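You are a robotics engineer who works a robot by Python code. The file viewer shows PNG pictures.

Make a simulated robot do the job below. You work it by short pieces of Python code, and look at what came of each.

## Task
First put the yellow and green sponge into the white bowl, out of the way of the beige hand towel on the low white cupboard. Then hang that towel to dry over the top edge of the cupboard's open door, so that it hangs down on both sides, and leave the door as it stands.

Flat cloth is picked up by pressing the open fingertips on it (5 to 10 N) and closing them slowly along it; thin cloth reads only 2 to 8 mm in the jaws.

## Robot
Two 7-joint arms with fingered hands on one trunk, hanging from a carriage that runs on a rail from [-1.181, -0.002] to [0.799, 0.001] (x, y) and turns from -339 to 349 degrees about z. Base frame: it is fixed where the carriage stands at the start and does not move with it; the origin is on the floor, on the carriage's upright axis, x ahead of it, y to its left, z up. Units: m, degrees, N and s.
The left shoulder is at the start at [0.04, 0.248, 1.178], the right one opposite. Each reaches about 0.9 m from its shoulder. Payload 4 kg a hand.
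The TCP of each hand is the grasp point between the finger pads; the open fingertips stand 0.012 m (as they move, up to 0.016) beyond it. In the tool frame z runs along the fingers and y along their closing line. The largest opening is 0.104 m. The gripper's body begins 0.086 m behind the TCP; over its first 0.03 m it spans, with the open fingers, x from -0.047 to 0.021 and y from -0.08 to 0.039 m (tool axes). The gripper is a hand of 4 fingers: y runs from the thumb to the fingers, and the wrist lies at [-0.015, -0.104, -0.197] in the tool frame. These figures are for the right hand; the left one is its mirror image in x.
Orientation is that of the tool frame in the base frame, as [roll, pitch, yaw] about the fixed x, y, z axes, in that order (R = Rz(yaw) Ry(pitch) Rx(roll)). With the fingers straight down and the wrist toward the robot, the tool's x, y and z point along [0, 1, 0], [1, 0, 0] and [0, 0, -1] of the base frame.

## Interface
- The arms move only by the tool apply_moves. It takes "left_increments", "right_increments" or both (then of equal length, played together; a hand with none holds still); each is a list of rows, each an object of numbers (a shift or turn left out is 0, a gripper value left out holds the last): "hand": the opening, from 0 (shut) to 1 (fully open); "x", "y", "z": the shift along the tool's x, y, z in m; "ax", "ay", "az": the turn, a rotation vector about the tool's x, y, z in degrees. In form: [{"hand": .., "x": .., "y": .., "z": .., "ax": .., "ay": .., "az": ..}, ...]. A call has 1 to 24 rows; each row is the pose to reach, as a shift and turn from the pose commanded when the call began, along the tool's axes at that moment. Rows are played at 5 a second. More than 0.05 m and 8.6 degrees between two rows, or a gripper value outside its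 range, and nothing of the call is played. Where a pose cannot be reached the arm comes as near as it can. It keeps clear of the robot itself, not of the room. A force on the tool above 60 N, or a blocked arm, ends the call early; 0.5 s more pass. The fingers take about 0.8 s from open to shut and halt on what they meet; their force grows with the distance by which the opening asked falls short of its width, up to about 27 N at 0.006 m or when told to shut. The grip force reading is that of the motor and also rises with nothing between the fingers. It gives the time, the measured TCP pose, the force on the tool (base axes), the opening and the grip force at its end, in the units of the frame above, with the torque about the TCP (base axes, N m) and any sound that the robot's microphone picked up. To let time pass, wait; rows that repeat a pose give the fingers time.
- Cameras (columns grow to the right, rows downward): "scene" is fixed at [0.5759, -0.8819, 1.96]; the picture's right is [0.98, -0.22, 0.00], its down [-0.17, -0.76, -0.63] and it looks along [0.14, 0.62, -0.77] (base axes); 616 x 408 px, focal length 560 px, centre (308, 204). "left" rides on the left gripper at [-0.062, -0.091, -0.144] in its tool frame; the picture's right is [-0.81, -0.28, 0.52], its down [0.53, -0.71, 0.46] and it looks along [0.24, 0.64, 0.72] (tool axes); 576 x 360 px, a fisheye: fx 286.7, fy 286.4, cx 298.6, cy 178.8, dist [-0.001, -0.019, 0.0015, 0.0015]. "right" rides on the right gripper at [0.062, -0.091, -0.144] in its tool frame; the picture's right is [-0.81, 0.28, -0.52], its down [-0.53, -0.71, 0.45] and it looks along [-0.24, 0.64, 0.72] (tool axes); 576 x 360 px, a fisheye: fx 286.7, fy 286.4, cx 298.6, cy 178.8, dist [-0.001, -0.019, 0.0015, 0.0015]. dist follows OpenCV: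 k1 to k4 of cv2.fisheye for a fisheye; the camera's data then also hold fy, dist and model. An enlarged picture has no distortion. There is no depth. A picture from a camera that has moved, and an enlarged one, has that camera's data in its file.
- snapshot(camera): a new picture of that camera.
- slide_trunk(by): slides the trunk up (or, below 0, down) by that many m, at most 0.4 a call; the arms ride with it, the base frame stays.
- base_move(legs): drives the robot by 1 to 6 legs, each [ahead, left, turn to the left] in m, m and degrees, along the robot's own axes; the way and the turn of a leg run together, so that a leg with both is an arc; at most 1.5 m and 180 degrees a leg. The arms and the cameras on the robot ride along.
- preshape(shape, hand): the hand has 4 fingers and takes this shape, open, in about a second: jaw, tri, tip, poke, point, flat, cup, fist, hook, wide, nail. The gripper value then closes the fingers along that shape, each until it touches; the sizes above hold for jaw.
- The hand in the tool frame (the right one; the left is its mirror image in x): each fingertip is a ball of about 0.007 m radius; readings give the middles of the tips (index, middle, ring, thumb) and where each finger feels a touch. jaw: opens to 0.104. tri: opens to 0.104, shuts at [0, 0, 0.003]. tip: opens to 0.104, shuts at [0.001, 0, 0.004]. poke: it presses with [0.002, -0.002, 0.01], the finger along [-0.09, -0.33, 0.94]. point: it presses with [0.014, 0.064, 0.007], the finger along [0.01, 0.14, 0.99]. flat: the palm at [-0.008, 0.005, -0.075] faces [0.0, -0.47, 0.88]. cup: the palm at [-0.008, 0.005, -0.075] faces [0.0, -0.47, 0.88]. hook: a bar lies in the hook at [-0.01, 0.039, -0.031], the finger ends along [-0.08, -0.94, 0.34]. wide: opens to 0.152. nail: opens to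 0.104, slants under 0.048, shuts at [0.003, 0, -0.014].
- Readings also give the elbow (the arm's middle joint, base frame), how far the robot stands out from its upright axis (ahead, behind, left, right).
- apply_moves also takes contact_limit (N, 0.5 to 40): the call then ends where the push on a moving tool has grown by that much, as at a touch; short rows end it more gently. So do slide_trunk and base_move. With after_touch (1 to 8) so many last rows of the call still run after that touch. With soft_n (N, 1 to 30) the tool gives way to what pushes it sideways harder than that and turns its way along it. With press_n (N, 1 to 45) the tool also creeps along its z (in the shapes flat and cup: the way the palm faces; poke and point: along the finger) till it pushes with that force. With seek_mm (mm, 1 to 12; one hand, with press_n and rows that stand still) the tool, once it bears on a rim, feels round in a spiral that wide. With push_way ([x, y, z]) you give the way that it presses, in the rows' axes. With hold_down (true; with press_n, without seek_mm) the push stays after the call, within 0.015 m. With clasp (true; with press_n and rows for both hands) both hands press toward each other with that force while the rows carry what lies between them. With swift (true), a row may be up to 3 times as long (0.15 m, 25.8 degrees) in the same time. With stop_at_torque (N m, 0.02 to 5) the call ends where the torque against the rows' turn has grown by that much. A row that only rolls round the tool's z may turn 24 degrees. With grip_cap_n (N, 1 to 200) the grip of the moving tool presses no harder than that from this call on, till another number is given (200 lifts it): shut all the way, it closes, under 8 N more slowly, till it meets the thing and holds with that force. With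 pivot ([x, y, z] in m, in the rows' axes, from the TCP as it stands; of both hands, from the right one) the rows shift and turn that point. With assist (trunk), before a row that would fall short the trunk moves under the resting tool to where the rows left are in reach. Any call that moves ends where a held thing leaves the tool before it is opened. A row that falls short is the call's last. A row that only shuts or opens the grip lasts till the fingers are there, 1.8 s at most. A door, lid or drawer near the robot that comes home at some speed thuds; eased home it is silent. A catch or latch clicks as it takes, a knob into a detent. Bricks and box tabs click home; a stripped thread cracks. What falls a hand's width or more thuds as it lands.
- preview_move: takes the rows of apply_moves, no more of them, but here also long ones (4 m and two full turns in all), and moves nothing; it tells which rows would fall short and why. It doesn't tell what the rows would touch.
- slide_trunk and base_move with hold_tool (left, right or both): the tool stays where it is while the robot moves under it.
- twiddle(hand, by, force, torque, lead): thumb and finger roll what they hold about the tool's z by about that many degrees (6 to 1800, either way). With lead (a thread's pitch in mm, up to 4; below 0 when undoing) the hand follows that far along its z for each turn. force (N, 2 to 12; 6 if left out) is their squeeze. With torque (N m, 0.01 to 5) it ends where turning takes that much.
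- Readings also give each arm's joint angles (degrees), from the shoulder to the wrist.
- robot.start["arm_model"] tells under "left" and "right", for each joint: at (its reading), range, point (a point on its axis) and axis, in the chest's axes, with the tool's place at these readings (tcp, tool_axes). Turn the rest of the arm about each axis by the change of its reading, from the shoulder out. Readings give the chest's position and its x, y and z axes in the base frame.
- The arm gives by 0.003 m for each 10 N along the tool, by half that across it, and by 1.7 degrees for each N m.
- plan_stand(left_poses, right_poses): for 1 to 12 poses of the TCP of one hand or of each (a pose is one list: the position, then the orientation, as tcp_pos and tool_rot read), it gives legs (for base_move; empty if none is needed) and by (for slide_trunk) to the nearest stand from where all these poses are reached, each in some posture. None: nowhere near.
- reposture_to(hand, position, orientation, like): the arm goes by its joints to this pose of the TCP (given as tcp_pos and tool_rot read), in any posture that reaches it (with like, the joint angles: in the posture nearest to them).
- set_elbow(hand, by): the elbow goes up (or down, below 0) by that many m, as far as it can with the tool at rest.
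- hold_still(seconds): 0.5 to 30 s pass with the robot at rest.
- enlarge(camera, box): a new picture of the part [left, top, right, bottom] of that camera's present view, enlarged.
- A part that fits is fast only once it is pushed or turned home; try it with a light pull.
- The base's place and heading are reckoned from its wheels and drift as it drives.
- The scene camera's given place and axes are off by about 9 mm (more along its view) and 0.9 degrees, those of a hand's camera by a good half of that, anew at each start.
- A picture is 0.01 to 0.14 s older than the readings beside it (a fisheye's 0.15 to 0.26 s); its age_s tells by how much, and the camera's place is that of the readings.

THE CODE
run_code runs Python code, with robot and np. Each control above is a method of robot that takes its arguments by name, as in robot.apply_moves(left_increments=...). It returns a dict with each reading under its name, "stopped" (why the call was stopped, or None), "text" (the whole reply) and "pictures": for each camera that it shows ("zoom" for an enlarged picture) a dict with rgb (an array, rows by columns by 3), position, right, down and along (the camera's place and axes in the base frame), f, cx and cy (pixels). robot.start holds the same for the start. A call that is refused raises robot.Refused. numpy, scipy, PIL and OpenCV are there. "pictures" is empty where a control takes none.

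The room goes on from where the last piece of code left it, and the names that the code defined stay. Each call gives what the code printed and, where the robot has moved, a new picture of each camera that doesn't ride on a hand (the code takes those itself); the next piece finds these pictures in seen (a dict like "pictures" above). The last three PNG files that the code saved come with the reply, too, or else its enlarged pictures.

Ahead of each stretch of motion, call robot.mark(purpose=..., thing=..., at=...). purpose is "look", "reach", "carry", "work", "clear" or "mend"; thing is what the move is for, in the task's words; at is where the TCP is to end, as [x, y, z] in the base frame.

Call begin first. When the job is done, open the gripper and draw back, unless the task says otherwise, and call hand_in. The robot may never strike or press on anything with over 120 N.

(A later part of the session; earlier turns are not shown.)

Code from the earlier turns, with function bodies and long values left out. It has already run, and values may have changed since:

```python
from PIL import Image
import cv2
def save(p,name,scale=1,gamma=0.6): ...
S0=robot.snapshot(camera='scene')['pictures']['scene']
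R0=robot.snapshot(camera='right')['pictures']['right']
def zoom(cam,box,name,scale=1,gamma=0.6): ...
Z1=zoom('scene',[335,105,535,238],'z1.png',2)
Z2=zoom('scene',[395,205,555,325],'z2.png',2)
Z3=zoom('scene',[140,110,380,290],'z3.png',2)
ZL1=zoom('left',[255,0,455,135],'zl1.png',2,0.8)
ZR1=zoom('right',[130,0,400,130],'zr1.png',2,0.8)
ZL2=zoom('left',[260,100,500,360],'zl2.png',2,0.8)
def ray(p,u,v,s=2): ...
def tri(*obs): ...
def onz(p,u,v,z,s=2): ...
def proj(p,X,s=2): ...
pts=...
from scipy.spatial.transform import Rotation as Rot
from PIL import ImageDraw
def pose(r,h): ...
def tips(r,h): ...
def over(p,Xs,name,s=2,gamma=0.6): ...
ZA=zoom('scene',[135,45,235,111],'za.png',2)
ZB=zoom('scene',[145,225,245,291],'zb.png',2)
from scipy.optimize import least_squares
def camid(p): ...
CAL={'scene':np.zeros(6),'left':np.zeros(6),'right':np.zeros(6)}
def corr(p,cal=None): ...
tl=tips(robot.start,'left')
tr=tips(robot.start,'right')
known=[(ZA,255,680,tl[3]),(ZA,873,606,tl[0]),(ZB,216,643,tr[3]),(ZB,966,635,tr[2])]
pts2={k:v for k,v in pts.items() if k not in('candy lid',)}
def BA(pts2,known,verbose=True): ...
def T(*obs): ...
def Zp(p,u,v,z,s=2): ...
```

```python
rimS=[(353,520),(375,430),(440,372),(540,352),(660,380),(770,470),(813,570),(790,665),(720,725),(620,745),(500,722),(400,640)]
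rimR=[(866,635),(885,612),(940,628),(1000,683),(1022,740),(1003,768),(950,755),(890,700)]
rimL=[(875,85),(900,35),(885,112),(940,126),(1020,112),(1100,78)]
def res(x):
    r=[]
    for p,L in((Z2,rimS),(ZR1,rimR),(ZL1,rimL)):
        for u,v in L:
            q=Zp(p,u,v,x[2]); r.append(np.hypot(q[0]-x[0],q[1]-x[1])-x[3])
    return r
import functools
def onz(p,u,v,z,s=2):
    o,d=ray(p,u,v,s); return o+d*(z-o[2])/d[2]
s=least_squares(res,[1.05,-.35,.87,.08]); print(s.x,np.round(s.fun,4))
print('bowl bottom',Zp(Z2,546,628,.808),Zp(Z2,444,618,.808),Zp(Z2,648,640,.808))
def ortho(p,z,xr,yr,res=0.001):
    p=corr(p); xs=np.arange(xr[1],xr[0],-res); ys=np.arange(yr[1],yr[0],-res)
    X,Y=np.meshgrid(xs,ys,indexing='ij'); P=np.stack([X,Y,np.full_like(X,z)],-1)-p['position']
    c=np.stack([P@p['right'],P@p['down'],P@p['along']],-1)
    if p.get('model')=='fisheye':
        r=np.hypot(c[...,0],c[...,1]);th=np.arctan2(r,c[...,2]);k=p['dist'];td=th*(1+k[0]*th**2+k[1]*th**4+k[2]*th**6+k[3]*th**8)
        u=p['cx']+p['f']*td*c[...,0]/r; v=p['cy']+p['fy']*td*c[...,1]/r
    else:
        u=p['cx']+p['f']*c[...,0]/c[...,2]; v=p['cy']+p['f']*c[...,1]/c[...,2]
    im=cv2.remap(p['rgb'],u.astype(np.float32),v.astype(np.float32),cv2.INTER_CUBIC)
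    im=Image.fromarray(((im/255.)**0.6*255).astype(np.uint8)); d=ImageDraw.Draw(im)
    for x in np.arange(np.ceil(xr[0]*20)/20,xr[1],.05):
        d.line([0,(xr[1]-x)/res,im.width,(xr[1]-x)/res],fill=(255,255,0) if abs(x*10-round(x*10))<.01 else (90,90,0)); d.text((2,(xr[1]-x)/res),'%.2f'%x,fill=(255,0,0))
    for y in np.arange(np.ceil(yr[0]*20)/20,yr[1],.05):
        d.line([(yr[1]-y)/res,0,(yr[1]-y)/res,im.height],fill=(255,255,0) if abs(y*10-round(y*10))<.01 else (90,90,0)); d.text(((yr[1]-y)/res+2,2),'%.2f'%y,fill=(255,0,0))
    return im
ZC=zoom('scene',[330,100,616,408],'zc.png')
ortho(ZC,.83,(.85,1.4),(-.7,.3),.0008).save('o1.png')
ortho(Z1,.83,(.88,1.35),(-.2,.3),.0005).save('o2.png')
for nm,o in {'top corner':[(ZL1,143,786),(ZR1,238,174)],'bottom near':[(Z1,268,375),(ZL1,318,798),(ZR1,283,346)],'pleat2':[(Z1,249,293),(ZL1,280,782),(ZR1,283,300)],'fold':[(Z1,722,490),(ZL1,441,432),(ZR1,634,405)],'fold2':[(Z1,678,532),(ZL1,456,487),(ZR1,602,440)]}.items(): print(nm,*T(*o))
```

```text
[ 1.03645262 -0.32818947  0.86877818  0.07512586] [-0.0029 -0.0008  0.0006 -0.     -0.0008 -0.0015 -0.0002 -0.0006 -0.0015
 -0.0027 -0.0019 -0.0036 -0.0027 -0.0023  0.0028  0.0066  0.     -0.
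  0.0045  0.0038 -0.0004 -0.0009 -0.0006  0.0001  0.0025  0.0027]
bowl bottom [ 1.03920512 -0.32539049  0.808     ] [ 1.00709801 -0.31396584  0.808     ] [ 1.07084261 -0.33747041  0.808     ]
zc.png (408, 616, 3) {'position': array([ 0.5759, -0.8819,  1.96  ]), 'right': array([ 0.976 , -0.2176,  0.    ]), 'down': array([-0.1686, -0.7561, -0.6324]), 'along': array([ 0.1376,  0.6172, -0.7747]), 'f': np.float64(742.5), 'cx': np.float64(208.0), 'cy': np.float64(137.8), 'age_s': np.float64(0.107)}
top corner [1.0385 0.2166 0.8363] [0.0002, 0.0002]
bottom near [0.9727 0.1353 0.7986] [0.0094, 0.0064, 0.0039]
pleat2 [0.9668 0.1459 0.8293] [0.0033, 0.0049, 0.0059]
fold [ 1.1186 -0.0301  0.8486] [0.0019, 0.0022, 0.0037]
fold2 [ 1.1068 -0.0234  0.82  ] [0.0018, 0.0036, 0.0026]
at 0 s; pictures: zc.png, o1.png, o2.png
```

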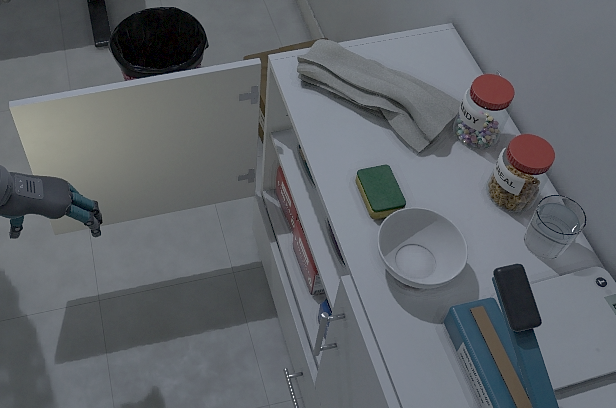

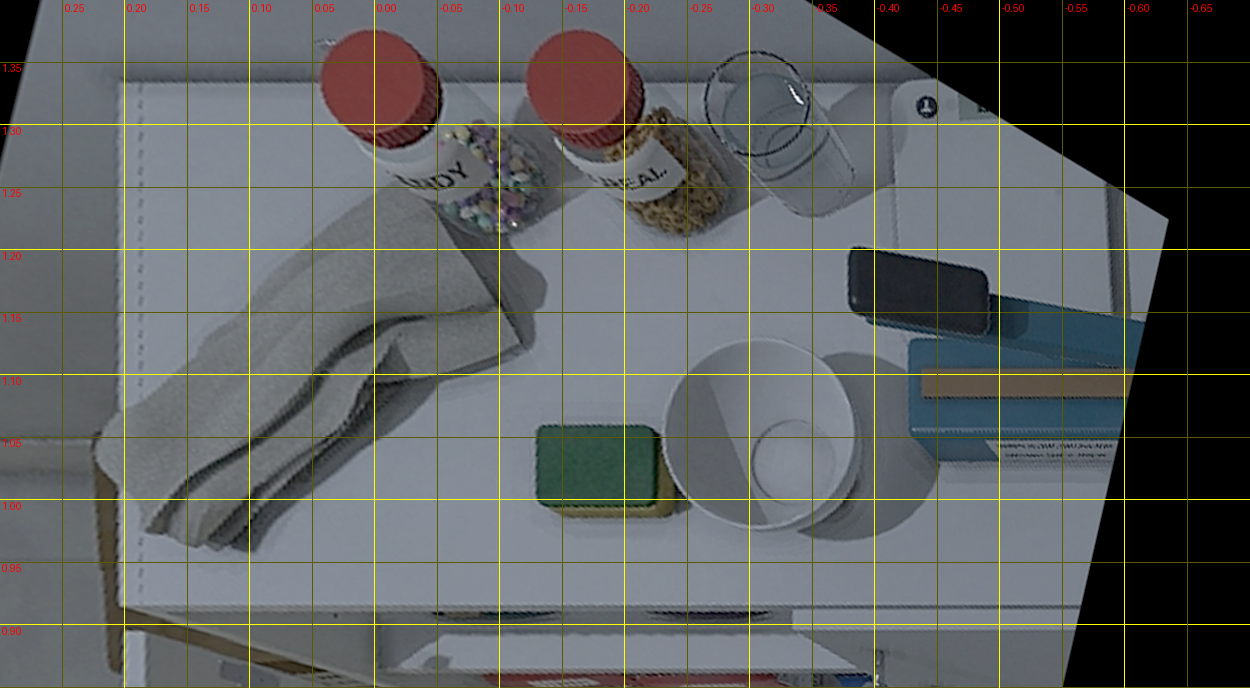

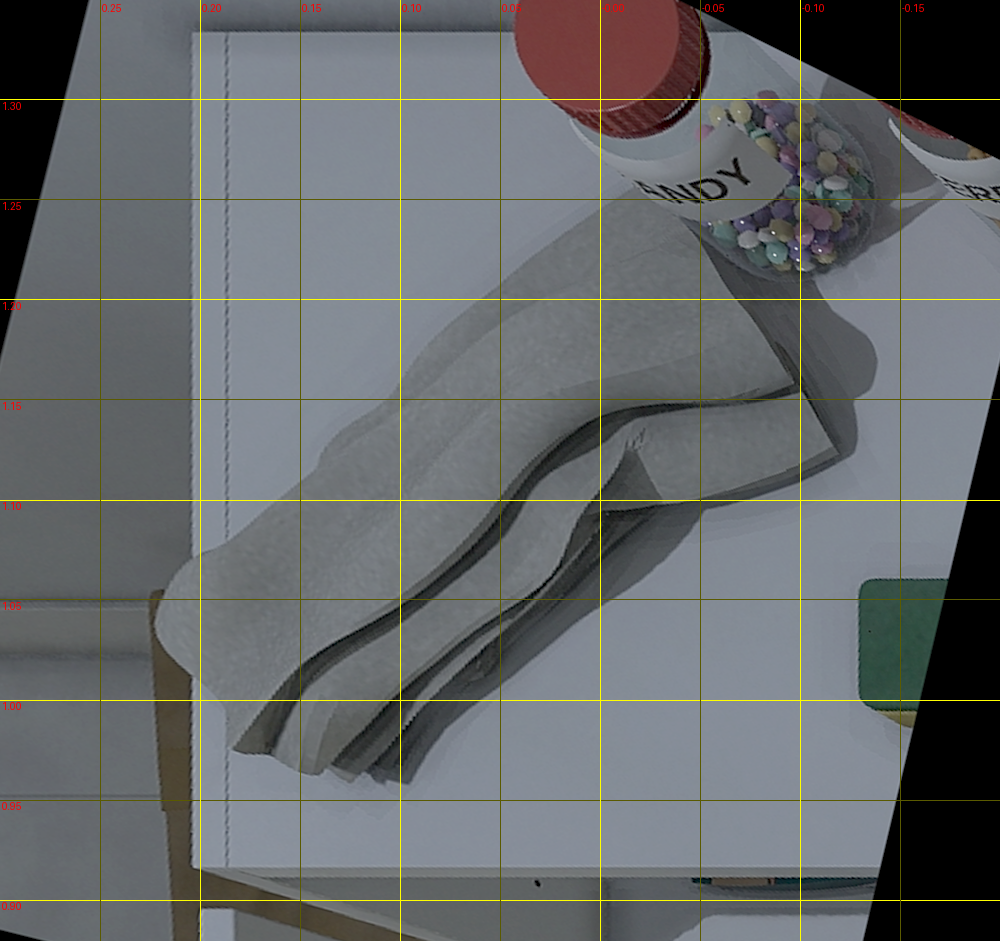

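```python
for uv in [(0,290),(22,380),(20,430),(0,480)]:
    o,d=ray(corr(S0),*uv); print(uv,[np.round(o+d*(y-o[1])/d[1],3) for y in(0.1,0,-0.1)])
print('sealer handle tip',T((S0,1068,603),(R0,868,127)))
ZT1=zoom('left',[272,55,335,100],'zt1.png',2,0.6)
ZT2=zoom('right',[175,0,300,40],'zt2.png',2,0.6)
ZT3=zoom('scene',[368,122,448,178],'zt3.png',2,0.6)
```

```text
(0, 290) [array([0.09 , 0.1  , 1.116]), array([0.139, 0.   , 1.202]), array([ 0.189, -0.1  ,  1.288])]
(22, 380) [array([0.053, 0.1  , 0.975]), array([0.107, 0.   , 1.076]), array([ 0.16 , -0.1  ,  1.176])]
(20, 430) [array([0.015, 0.1  , 0.891]), array([ 0.072, -0.   ,  1.   ]), array([ 0.13 , -0.1  ,  1.109])]
(0, 480) [array([-0.046,  0.1  ,  0.805]), array([0.017, 0.   , 0.922]), array([ 0.081, -0.1  ,  1.04 ])]
sealer handle tip (array([ 1.0755, -0.4649,  1.02  ]), [0.0004, 0.0004])
zt1.png (576, 576, 3) {'position': array([0.389 , 0.1298, 1.2414]), 'right': array([-0.2751, -0.8102, -0.5175]), 'down': array([-0.7137,  0.5328, -0.4547]), 'along': array([ 0.6441,  0.2442, -0.7248]), 'f': np.float64(2148.8), 'cx': np.float64(248.1), 'cy': np.float64(1090.2), 'age_s': np.float64(0.198)}
zt2.png (576, 576, 3) {'position': array([ 0.3639, -0.1854,  1.1586]), 'right': array([ 0.2754, -0.8104,  0.5171]), 'down': array([-0.7134, -0.5328, -0.455 ]), 'along': array([ 0.6443, -0.2436, -0.725 ]), 'f': np.float64(1048.2), 'cx': np.float64(570.0), 'cy': np.float64(977.1), 'age_s': np.float64(0.19)}
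zt3.png (408, 616, 3) {'position': array([ 0.5759, -0.8819,  1.96  ]), 'right': array([ 0.976 , -0.2176,  0.    ]), 'down': array([-0.1686, -0.7561, -0.6324]), 'along': array([ 0.1376,  0.6172, -0.7747]), 'f': np.float64(4083.5), 'cx': np.float64(-420.6), 'cy': np.float64(597.4), 'age_s': np.float64(0.107)}
at 0 s; pictures: zt1.png, zt2.png, zt3.png
```

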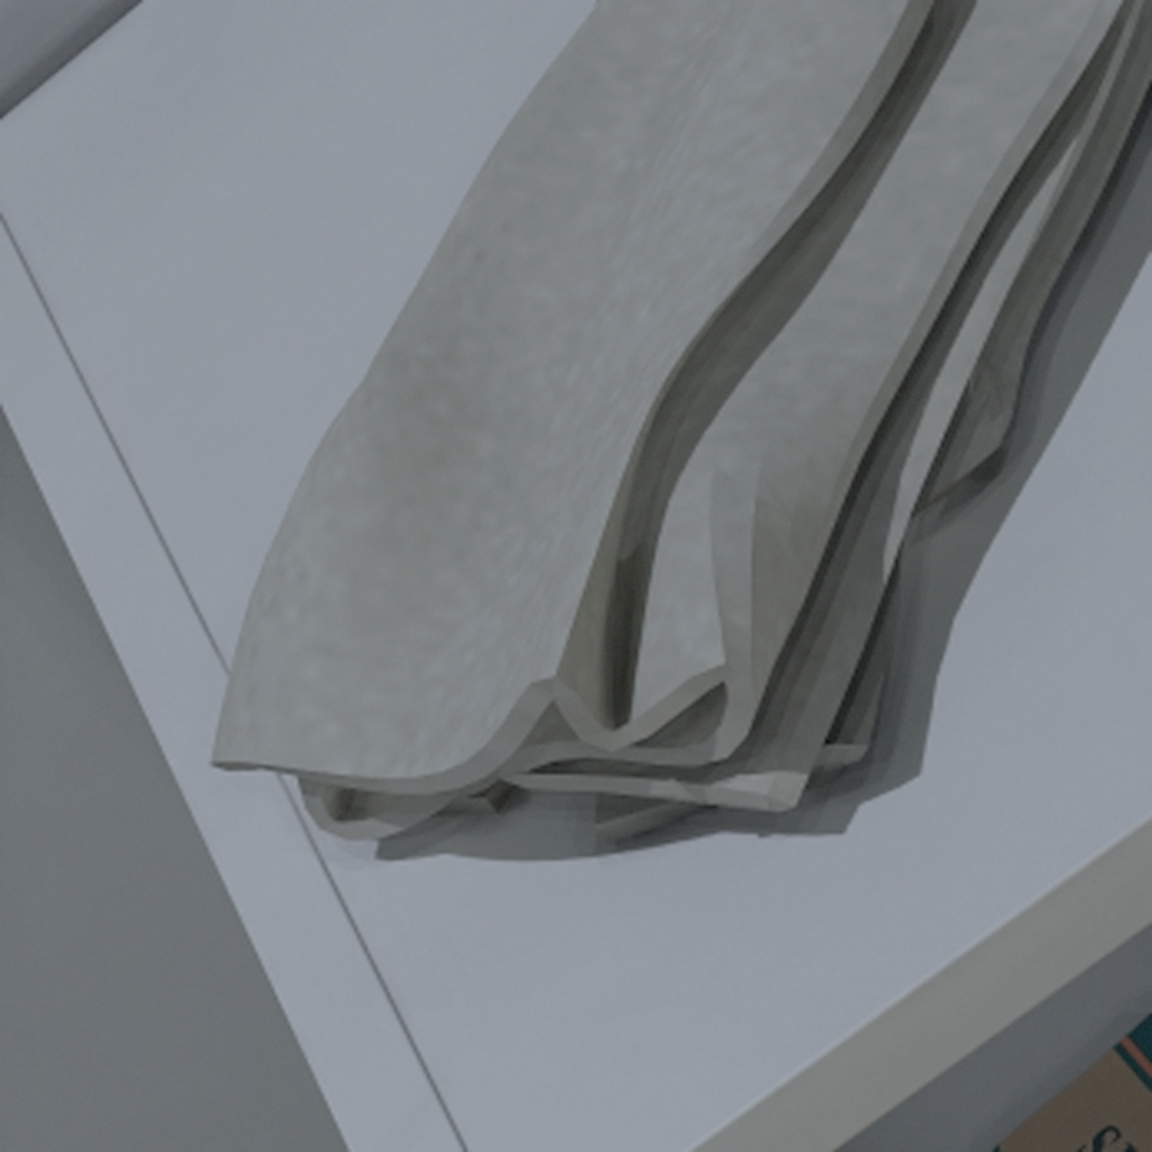

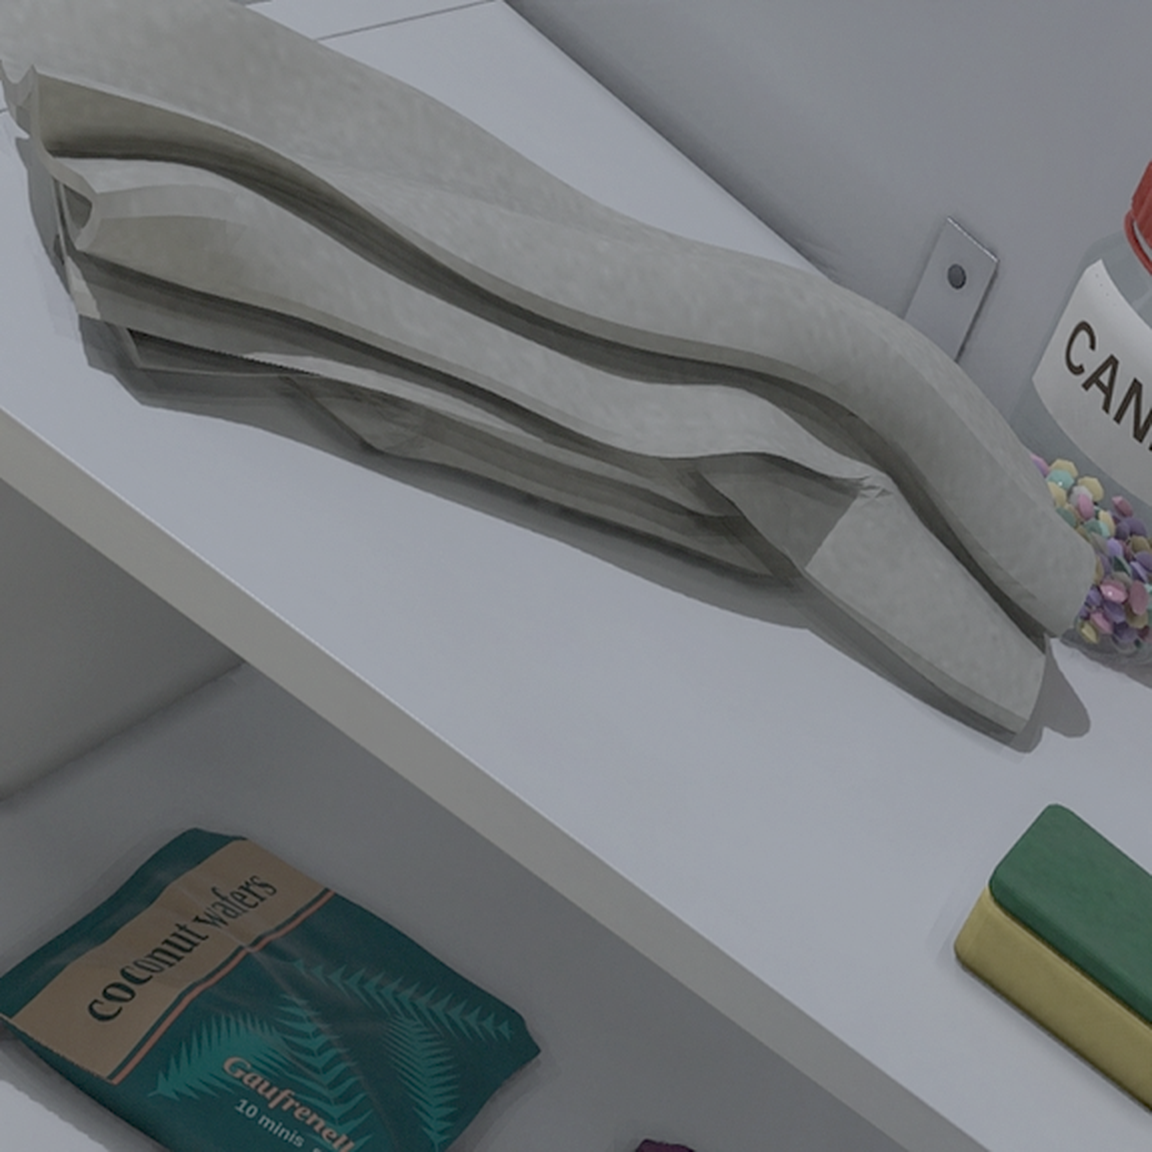

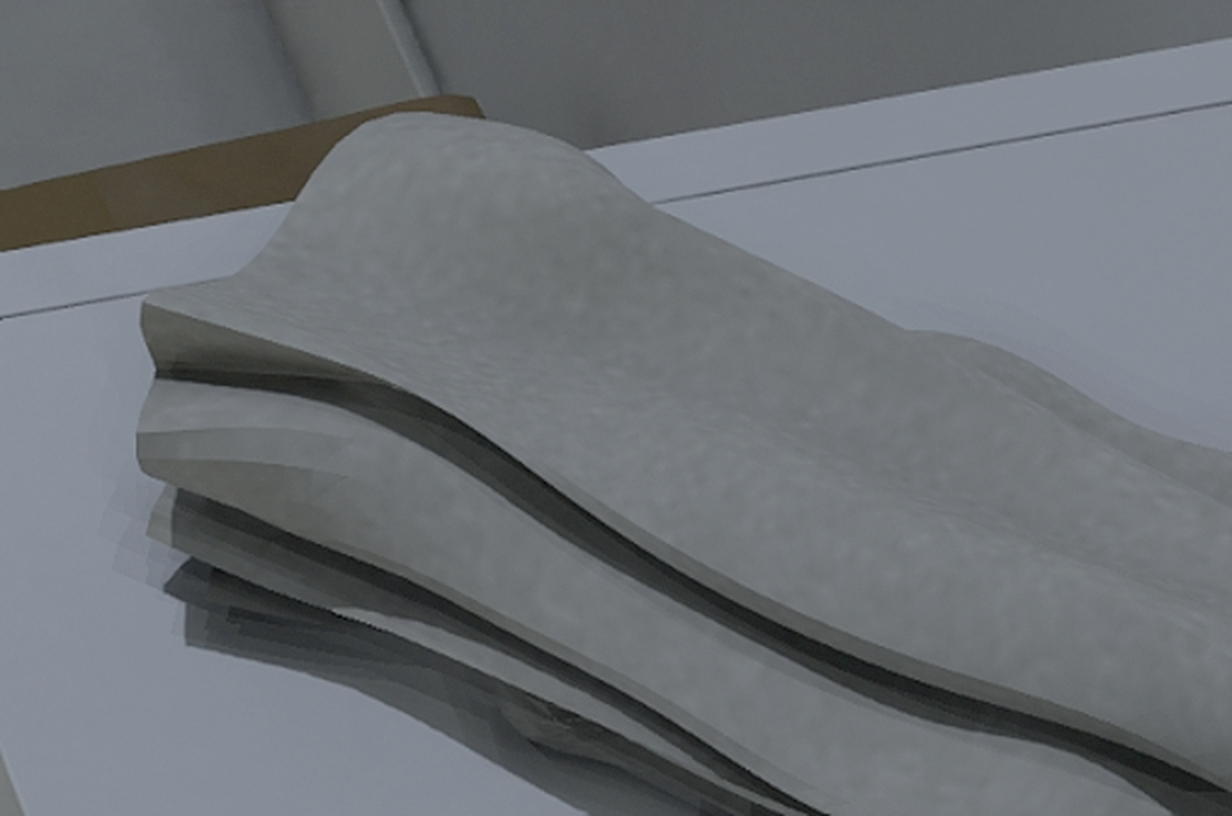

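```python
AM=robot.start['arm_model']
def rotax(a,th):
    K=np.array([[0,-a[2],a[1]],[a[2],0,-a[0]],[-a[1],a[0],0]]); return np.eye(3)+np.sin(th)*K+(1-np.cos(th))*K@K
def fk(h,q):
    m=AM[h]; R=np.eye(3); t=np.zeros(3); P=[]
    for i in range(7):
        a=np.array(m['axis'][i]); a=a/np.linalg.norm(a); p=np.array(m['point'][i]); P.append(R@p+t)
        Ri=rotax(a,np.radians(q[i]-m['at'][i])); t=R@(p-Ri@p)+t; R=R@Ri
    return R@np.array(m['tcp'])+t, R@np.array(m['tool_axes']).T, P
def Rz(d): return Rot.from_euler('z',d,degrees=True).as_matrix()
RD=np.array([[0,1,0],[1,0,0],[0,0,-1.]]).T
def ori(yaw=0,tilt=0,roll=0):
    # yaw of the closing line; tilt>0: fingers point ahead; roll about the closing line
    return Rz(yaw)@Rot.from_euler('y',-tilt,degrees=True).as_matrix()@Rot.from_euler('x',roll,degrees=True).as_matrix()@RD
def ik(h,p,R,stand,q0=None):
    bx,hd,cz=stand; B=Rz(hd); c=np.array([bx,0,cz]); pl=B.T@(np.array(p)-c); Rl=B.T@R
    rg=np.array(AM[h]['range']); q0=np.clip(np.array(AM[h]['at'] if q0 is None else q0,float),rg[:,0]+1,rg[:,1]-1)
    mid=rg.mean(1); hw=(rg[:,1]-rg[:,0])/2
    def f(q):
        a,b,_=fk(h,q); return np.r_[(a-pl)*1000,Rot.from_matrix(b@Rl.T).as_rotvec()*200,((q-mid)/hw)**3*0.3,(q-q0)*0.002]
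    s=least_squares(f,q0,bounds=(rg[:,0],rg[:,1]),max_nfev=60); q=s.x
    P=fk(h,q)[2]
    return q,np.linalg.norm(s.fun[:6]),np.min(np.minimum(q-rg[:,0],rg[:,1]-q)),B@P[3]+c,B@P[5]+c
def show(h,p,R,st,q0=None):
    q,e,m,el,wr=ik(h,p,R,st,q0); print(' ',h,np.round(p,3),q.round(0),'err %.1f marg %.0f'%(e,m),'elbow',el.round(2)); return q
for st in [(0.45,0,1.178),(0.52,0,1.178),(0.55,0,1.178),(0.55,15,1.178),(0.55,15,1.28)]:
    print(st)
    show('right',[1.028,-.172,.82],ori(0),st); show('right',[1.037,-.325,.93],ori(0),st)
    show('right',[1.17,-.02,.84],ori(25),st); show('left',[1.03,.14,.84],ori(40),st)
```

```text
(0.45, 0, 1.178)
  right [ 1.028 -0.172  0.82 ] [ 30.  31. -38. 104.  19. -78.  41.] err 0.0 marg 37 elbow [ 0.65 -0.4   0.94]
  right [ 1.037 -0.325  0.93 ] [ 34.  51. -27. 106.  43. -79.  30.] err 0.0 marg 36 elbow [ 0.63 -0.49  1.02]
  right [ 1.17 -0.02  0.84] [ 59.   6. -51.  53.  38. -59.  11.] err 0.0 marg 29 elbow [ 0.78 -0.26  1.03]
  left [1.03 0.14 0.84] [  43.   22.  -52.   96.    8. -104.   83.] err 0.0 marg 11 elbow [0.71 0.35 0.96]
(0.52, 0, 1.178)
  right [ 1.028 -0.172  0.82 ] [ 22.  38. -39. 118.  18. -81.  48.] err 0.0 marg 26 elbow [ 0.68 -0.43  0.94]
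  right [ 1.037 -0.325  0.93 ] [ 17.  52. -11. 121.  42. -84.  31.] err 0.0 marg 23 elbow [ 0.65 -0.5   0.99]
  right [ 1.17 -0.02  0.84] [ 50.  14. -51.  77.  33. -67.  20.] err 0.0 marg 37 elbow [ 0.82 -0.3   0.98]
  left [1.03 0.14 0.84] [  38.   27.  -55.  110.    9. -111.   89.] err 0.0 marg 4 elbow [0.76 0.38 0.95]
(0.55, 0, 1.178)
  right [ 1.028 -0.172  0.82 ] [ 20.  42. -41. 123.  17. -82.  51.] err 0.0 marg 21 elbow [ 0.7  -0.45  0.95]
  right [ 1.037 -0.325  0.93 ] [ 11.  59.  -9. 127.  44. -81.  36.] err 0.0 marg 17 elbow [ 0.65 -0.52  1.01]
  right [ 1.17 -0.02  0.84] [ 45.  16. -49.  85.  29. -71.  22.] err 0.0 marg 39 elbow [ 0.83 -0.31  0.97]
  left [1.03 0.14 0.84] [  37.   30.  -57.  116.   10. -113.   92.] err 0.0 marg 2 elbow [0.78 0.39 0.95]
(0.55, 15, 1.178)
  right [ 1.028 -0.172  0.82 ] [  0.  63. -26. 135.  20. -77.  69.] err 0.0 marg 9 elbow [ 0.75 -0.5   1.02]
  right [ 1.037 -0.325  0.93 ] [-20.  40.  33. 137.  40. -90.  23.] err 0.0 marg 7 elbow [ 0.65 -0.46  0.94]
  right [ 1.17 -0.02  0.84] [ 32.  32. -36. 101.  28. -75.  28.] err 0.0 marg 40 elbow [ 0.86 -0.34  0.95]
  left [1.03 0.14 0.84] [  62.   19.  -84.  103.   28. -102.  102.] err 0.0 marg 13 elbow [0.78 0.4  1.03]
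(0.55, 15, 1.28)
  right [ 1.028 -0.172  0.82 ] [ -8.  51. -27. 123.   6. -67.  64.] err 0.0 marg 21 elbow [ 0.71 -0.47  1.07]
  right [ 1.037 -0.325  0.93 ] [ 24. 104. -60. 131.  29. -40.  83.] err 0.0 marg 13 elbow [ 0.73 -0.54  1.33]
  right [ 1.17 -0.02  0.84] [ 26.  29. -38.  92.  22. -62.  26.] err 0.0 marg 52 elbow [ 0.83 -0.33  1.03]
  left [1.03 0.14 0.84] [ 43.  16. -75.  93.   8. -95.  94.] err 0.0 marg 20 elbow [0.73 0.36 1.05]
at 0 s; pictures: none, as the robot has not moved
```

```python
from scipy.spatial.transform import Slerp
from scipy.interpolate import PchipInterpolator
ST=robot.start
def rep(r,hands=('left','right')):
    global ST; ST=r
    print('t',r['t'],'stopped',r['stopped'],'base',r.get('robot x, y, heading'),'chest',r.get('chest position'))
    for h in hands: print(' ',h,r[h+'_tcp_pos'],r[h+'_tool_rot'],'F',r[h+'_ft_force'],'gap',r[h+'_finger_gap'],'grip',r[h+'_grip_force'],'q',r[h+'_joint angles'],'el',r[h+'_elbow'])
    for l in r['text'].split('\n'):
        if any(w in l.lower() for w in('touch','sound','short','heard','feel')): print('  >',l)
    return r
def snap(cam,name=None,scale=2,gamma=0.7):
    p=dict(robot.snapshot(camera=cam)['pictures'][cam]); p['cam']=cam
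    if name: save(p,name,scale,gamma)
    return p
def zoom(cam,box,name=None,scale=2,gamma=0.6):
    p=dict(robot.enlarge(camera=cam,box=box)['pictures']['zoom']); p['cam']=cam
    if name: save(p,name,scale,gamma)
    return p
robot.mark(purpose='reach',thing='yellow and green sponge',at=[0.935,-0.249,1.018])
r=rep(robot.base_move(legs=[[0.48,0,0]]))
L1=snap('left','l1.png'); R1=snap('right','r1.png')
```

```text
t 2.7 stopped None base [0.4838, 0.0005, 0.3] chest [0.4859, 0.0005, 1.1783]
  left [0.9648, 0.1923, 1.0986] [-180.0, 0.0, 90.3] F [-0.6, -0.1, -0.4] gap 0.1038 grip 0.1 q [55.6, 38.9, -30.0, 126.8, 48.3, -115.2, 49.5] el [0.7546, 0.4412, 1.05]
  right [0.9409, -0.2472, 1.0175] [-180.0, -0.1, 90.2] F [0.5, 0.3, 0.0] gap 0.1037 grip 0.0 q [29.2, 45.6, -14.4, 135.6, 42.8, -106.4, 41.2] el [0.6616, -0.4737, 0.9911]
at 3 s; pictures: scene, l1.png, r1.png
```

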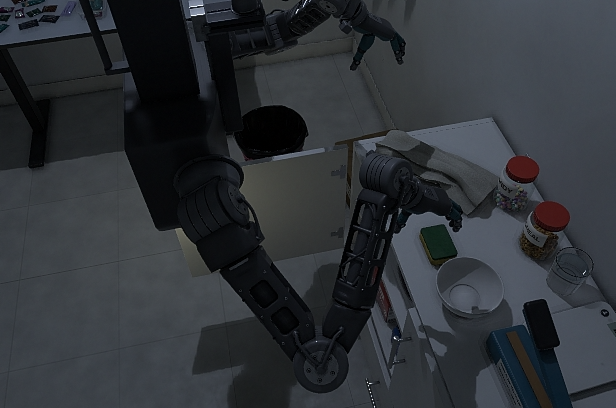

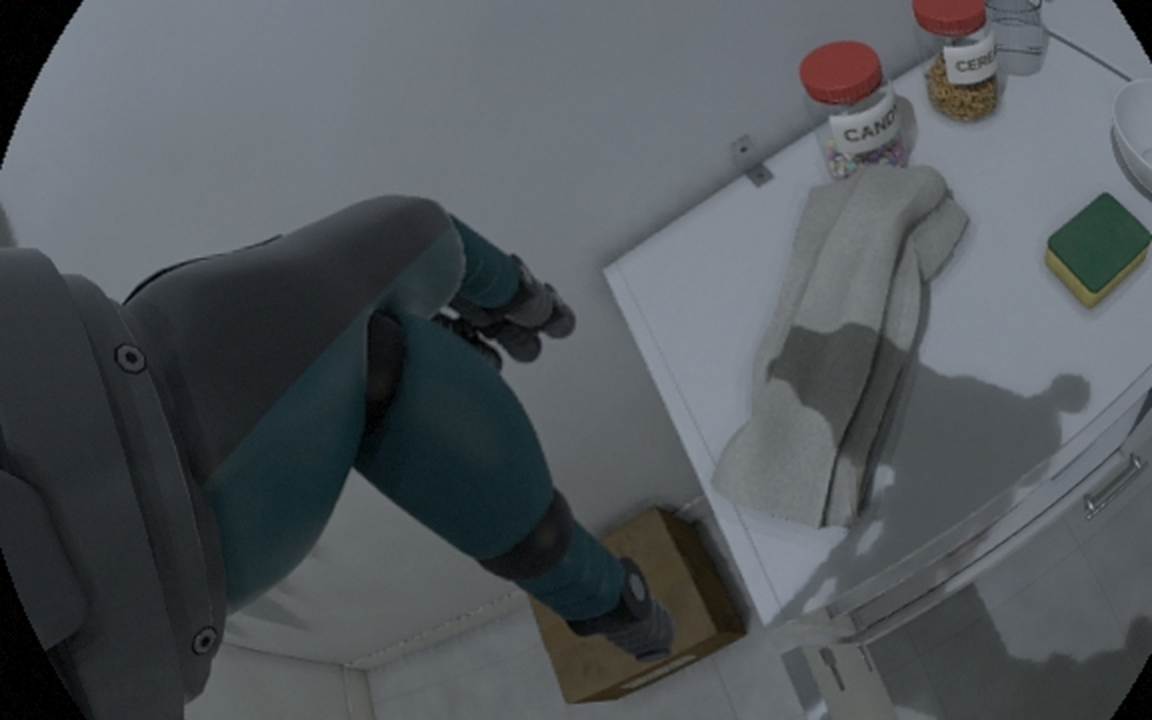

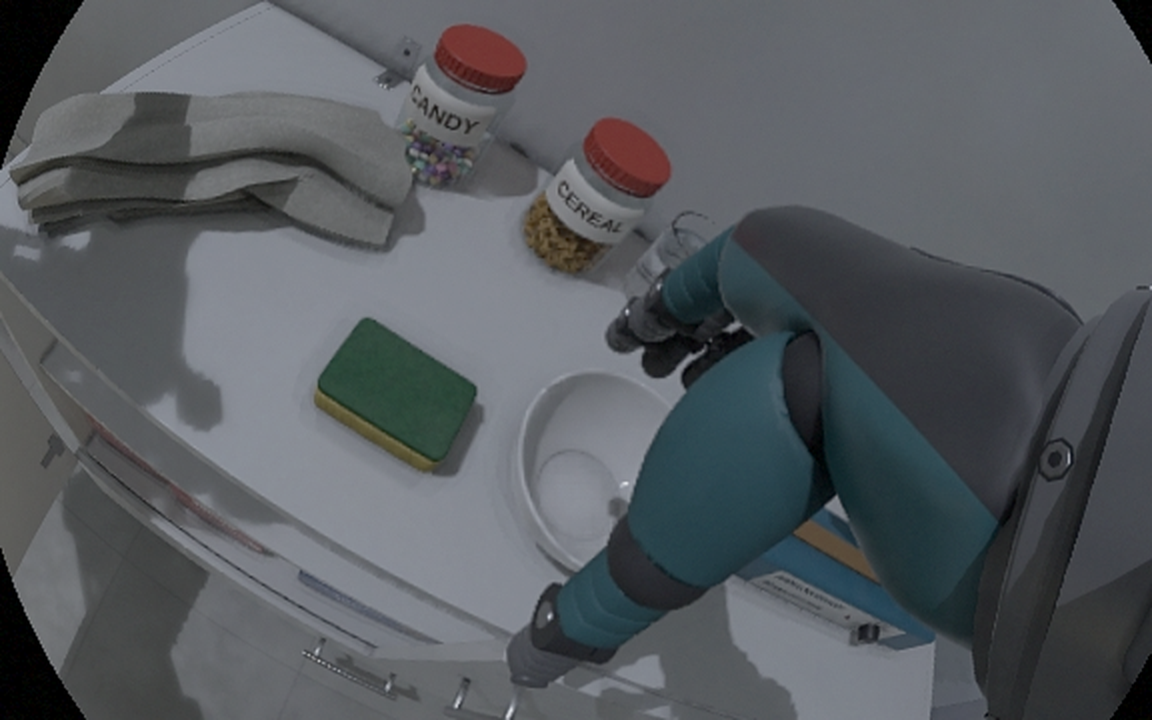

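```python
print('sponge R1',[Zp(R1,*uv,.831).round(4) for uv in[(314,382),(368,314),(481,388),(436,465)]])
print('sponge L1',[Zp(L1,*uv,.831).round(4) for uv in[(1093,299),(1043,242),(1108,190)]])
print('corners',Zp(L1,604,270,.8006).round(4),Zp(L1,764,626,.8006).round(4),Zp(R1,267,2,.8006).round(4))
print(T((L1,604,270),(R1,267,2)), T((L1,1093,299),(R1,314,382)),T((L1,1043,242),(R1,368,314)),T((L1,1108,190),(R1,481,388)))
ZL3=zoom('left',[330,70,520,280],'zl3.png'); ZR3=zoom('right',[0,10,230,150],'zr3.png'); ZR4=zoom('right',[140,130,340,290],'zr4.png')
```

```text
sponge R1 [array([ 1.0048, -0.1312,  0.831 ]), array([ 1.0697, -0.1335,  0.831 ]), array([ 1.0685, -0.2272,  0.831 ]), array([ 1.0011, -0.2243,  0.831 ])]
sponge L1 [array([ 0.9995, -0.1234,  0.831 ]), array([ 1.0667, -0.1268,  0.831 ]), array([ 1.0652, -0.2259,  0.831 ])]
corners [1.3625 0.2322 0.8006] [0.9381 0.2338 0.8006] [1.3627 0.2297 0.8006]
(array([1.3662, 0.2328, 0.7977]), [0.0003, 0.0003]) (array([ 1.005 , -0.1296,  0.8233]), [0.003, 0.003]) (array([ 1.0721, -0.1321,  0.8241]), [0.0019, 0.0019]) (array([ 1.0667, -0.2268,  0.8312]), [0.0014, 0.0014])
at 3 s; pictures: zl3.png, zr3.png, zr4.png
```

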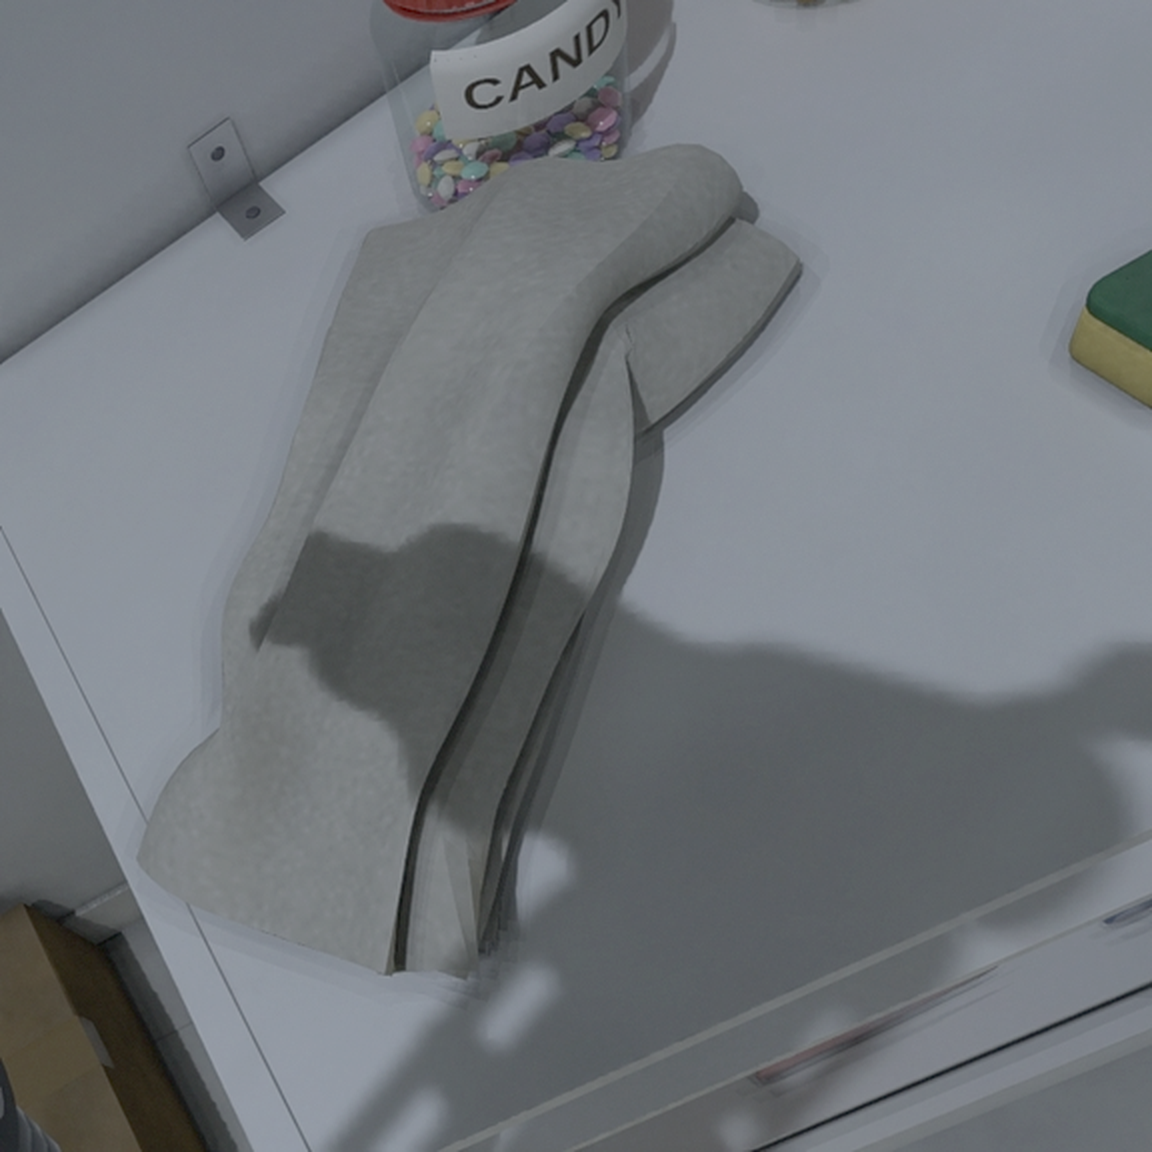

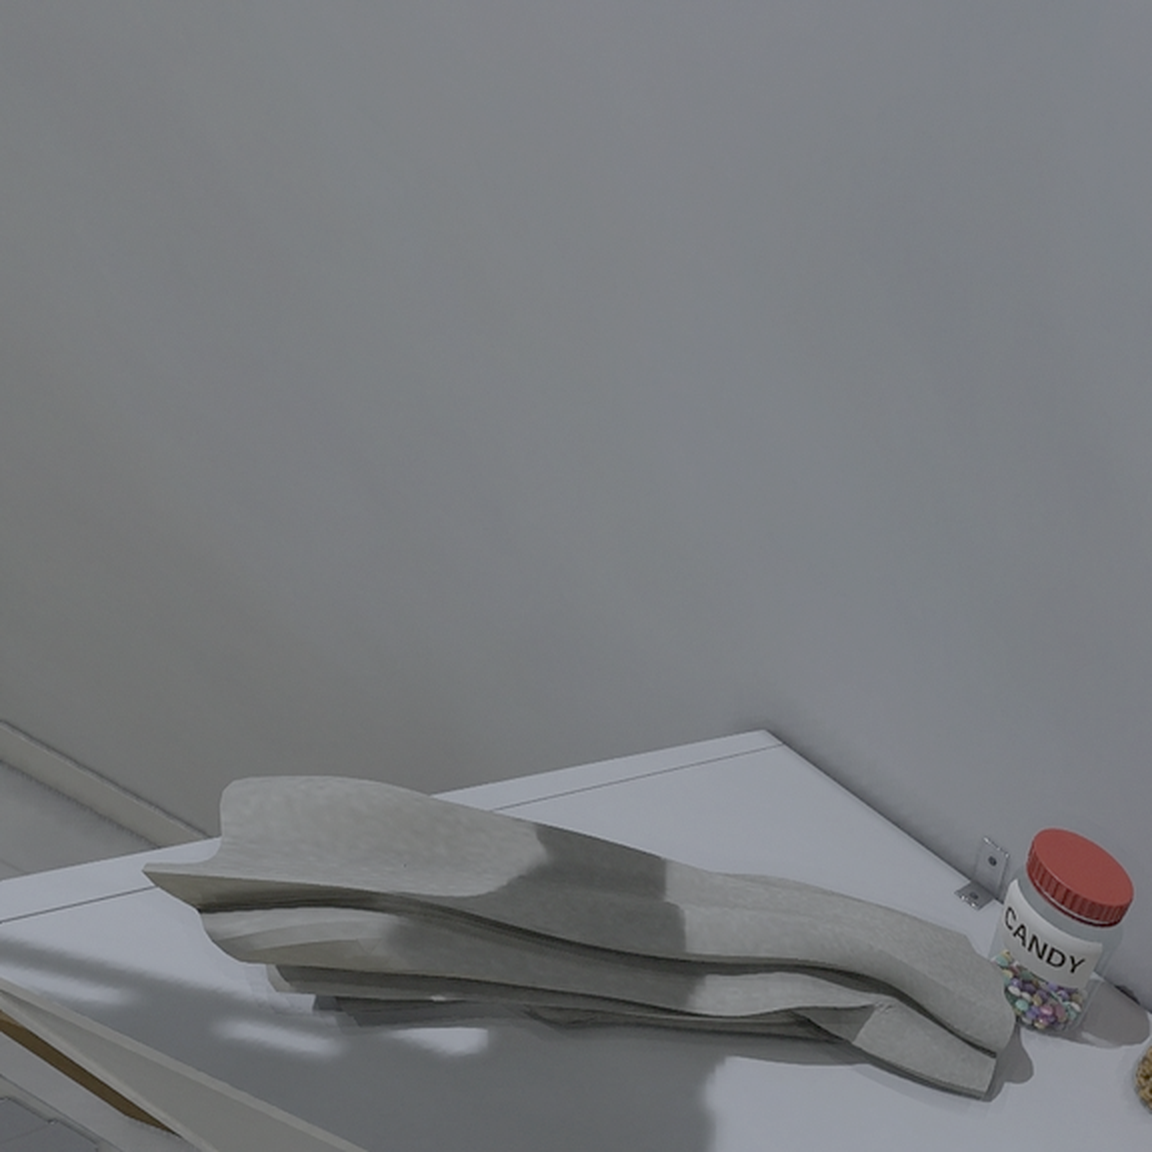

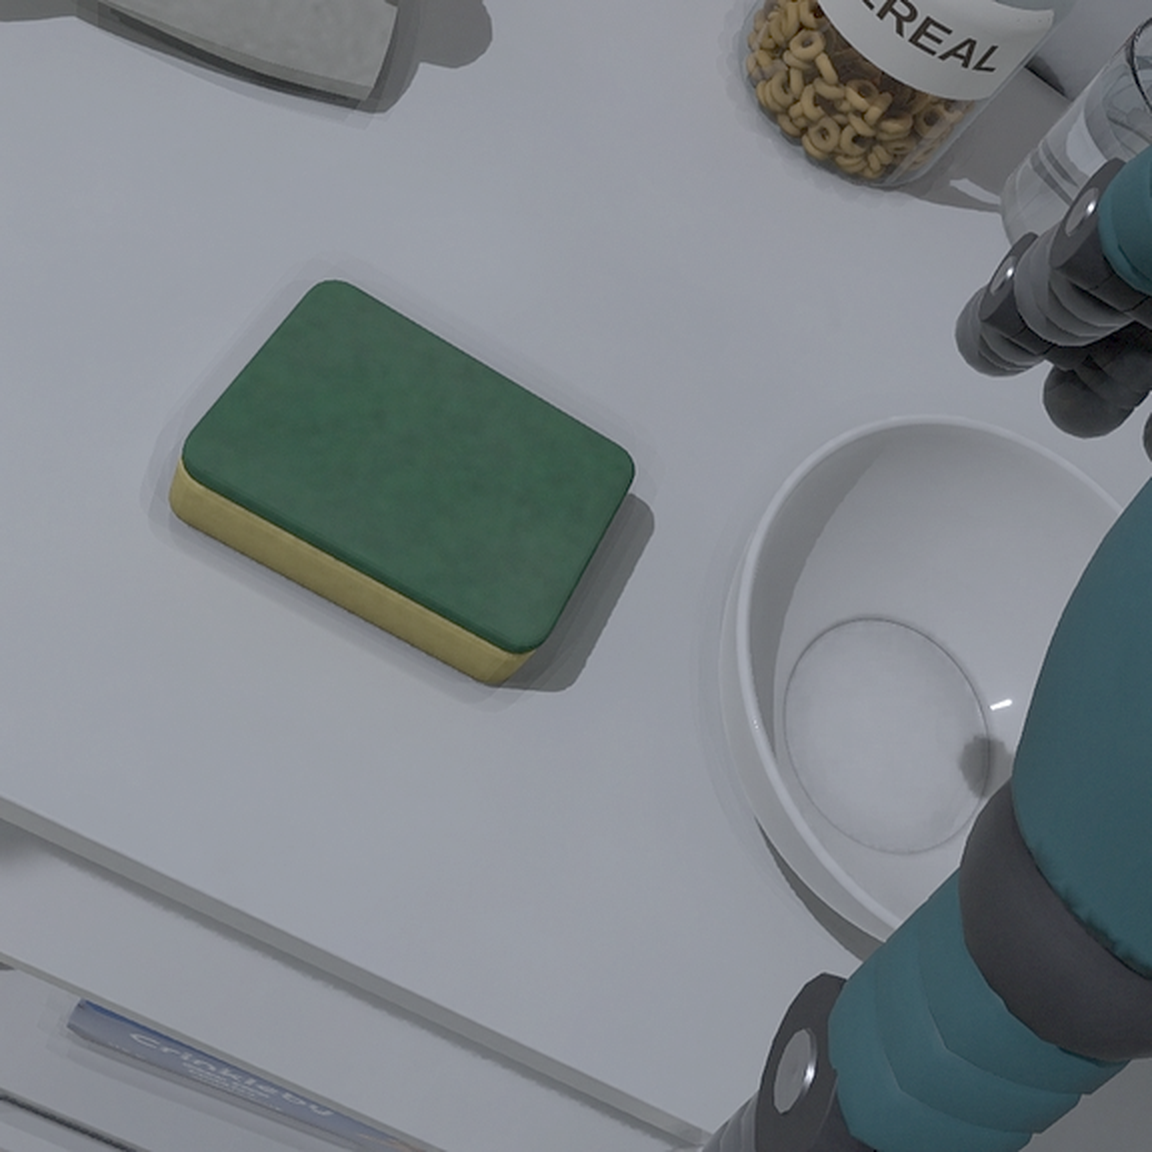

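```python
rimR4=[(742,620),(760,530),(830,445),(920,420),(1020,440),(1100,497),(765,740),(820,845),(890,915)]
for z in(.865,.869,.873):
    P=np.array([Zp(ZR4,u,v,z)[:2] for u,v in rimR4]); s=least_squares(lambda x:np.hypot(*(P-x[:2]).T)-x[2],[1.04,-.33,.075]); print(z,s.x.round(4),np.abs(s.fun).max().round(4))
P=np.array([Zp(ZR4,u,v,.808)[:2] for u,v in[(783,715),(865,617),(990,750),(900,853)]]); s=least_squares(lambda x:np.hypot(*(P-x[:2]).T)-x[2],[1.04,-.33,.03]); print('bottom',s.x.round(4))
print([Zp(ZR4,*uv,.831).round(4) for uv in[(172,455),(328,268),(643,460),(530,660)]])

def path_rows(h,wps,n,st=None,ease=True):
    """wps: list of (pos,R,hand or None); one smooth curve through them in n rows"""
    st=st or ST; p0,R0_=pose(st,h); g0=HAND[h]
    P=[p0];Rs=[R0_];G=[g0]
    for p,R,g in wps: P.append(np.array(p,float));Rs.append(Rs[-1] if R is None else R);G.append(G[-1] if g is None else g)
    P=np.array(P); rots=Rot.from_matrix(np.array(Rs))
    seg=np.maximum(np.maximum(np.linalg.norm(np.diff(P,axis=0),axis=1),(rots[:-1].inv()*rots[1:]).magnitude()*0.33),1e-4)
    s=np.r_[0,np.cumsum(seg)]/seg.sum(); s[-1]=1
    fp=PchipInterpolator(s,P); fr=Slerp(s,rots); t=np.arange(1,n+1)/n
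    if ease: t=0.5*t+0.5*(0.5-0.5*np.cos(np.pi*t))
    t=np.clip(t,0,1)
    return abs_rows(h,[(fp(u),fr(u).as_matrix(),float(np.interp(u,s,G))) for u in t],st)
def abs_rows(h,L,st=None):
    p0,R0_=pose(st or ST,h); rows=[]
    for p,R,g in L:
        d=R0_.T@(np.array(p)-p0); a=Rot.from_matrix(R0_.T@R).as_rotvec(degrees=True)
        row=dict(x=d[0],y=d[1],z=d[2],ax=a[0],ay=a[1],az=a[2]); 
        if g is not None: row['hand']=min(1,max(0,g))
        rows.append({k:round(float(v),5) for k,v in row.items()})
    return rows
HAND={'left':1.0,'right':1.0}
def go(left=None,right=None,**kw):
    a={}
    if left: a['left_increments']=left
    if right: a['right_increments']=right
    r=robot.apply_moves(**a,**kw)
    for h,rows in(('left',left),('right',right)):
        if rows and 'hand' in rows[-1]: HAND[h]=rows[-1]['hand']
    return rep(r,[h for h,x in(('left',left),('right',right)) if x])
Rs=ori(-1.5)
robot.mark(purpose='reach',thing='yellow and green sponge',at=[1.036,-0.174,0.821])
rows=path_rows('right',[([1.022,-.186,.92],Rs,0.95),([1.036,-.174,.865],Rs,0.92)],7)
print(robot.preview_move(right_increments=rows)['text'])
r=go(right=rows)
R2=snap('right','r2.png')
```

```text
0.865 [ 1.0483 -0.3312  0.0732] 0.0009
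0.869 [ 1.0457 -0.3293  0.0723] 0.0008
0.873 [ 1.043  -0.3274  0.0713] 0.0008
bottom [ 1.0474 -0.3318  0.0351]
[array([ 1.0039, -0.1324,  0.831 ]), array([ 1.0692, -0.1322,  0.831 ]), array([ 1.0686, -0.2273,  0.831 ]), array([ 1.0023, -0.2265,  0.831 ])]
every row is in reach
right fingertips at the last pose, as now bent (base frame): [[1.092, -0.17, 0.862], [1.093, -0.187, 0.861], [1.092, -0.204, 0.865], [0.975, -0.173, 0.863]]
t 4.6 stopped None base [0.4805, 0.0022, 0.3] chest [0.4819, 0.001, 1.1782]
  right [1.0356, -0.1756, 0.8634] [-179.7, 0.3, 88.7] F [0.3, -0.1, 0.7] gap 0.0968 grip 0.0 q [30.6, 34.7, -37.5, 112.2, 21.9, -85.7, 44.1] el [0.6861, -0.4198, 0.9528]
at 5 s; pictures: scene, r2.png
```

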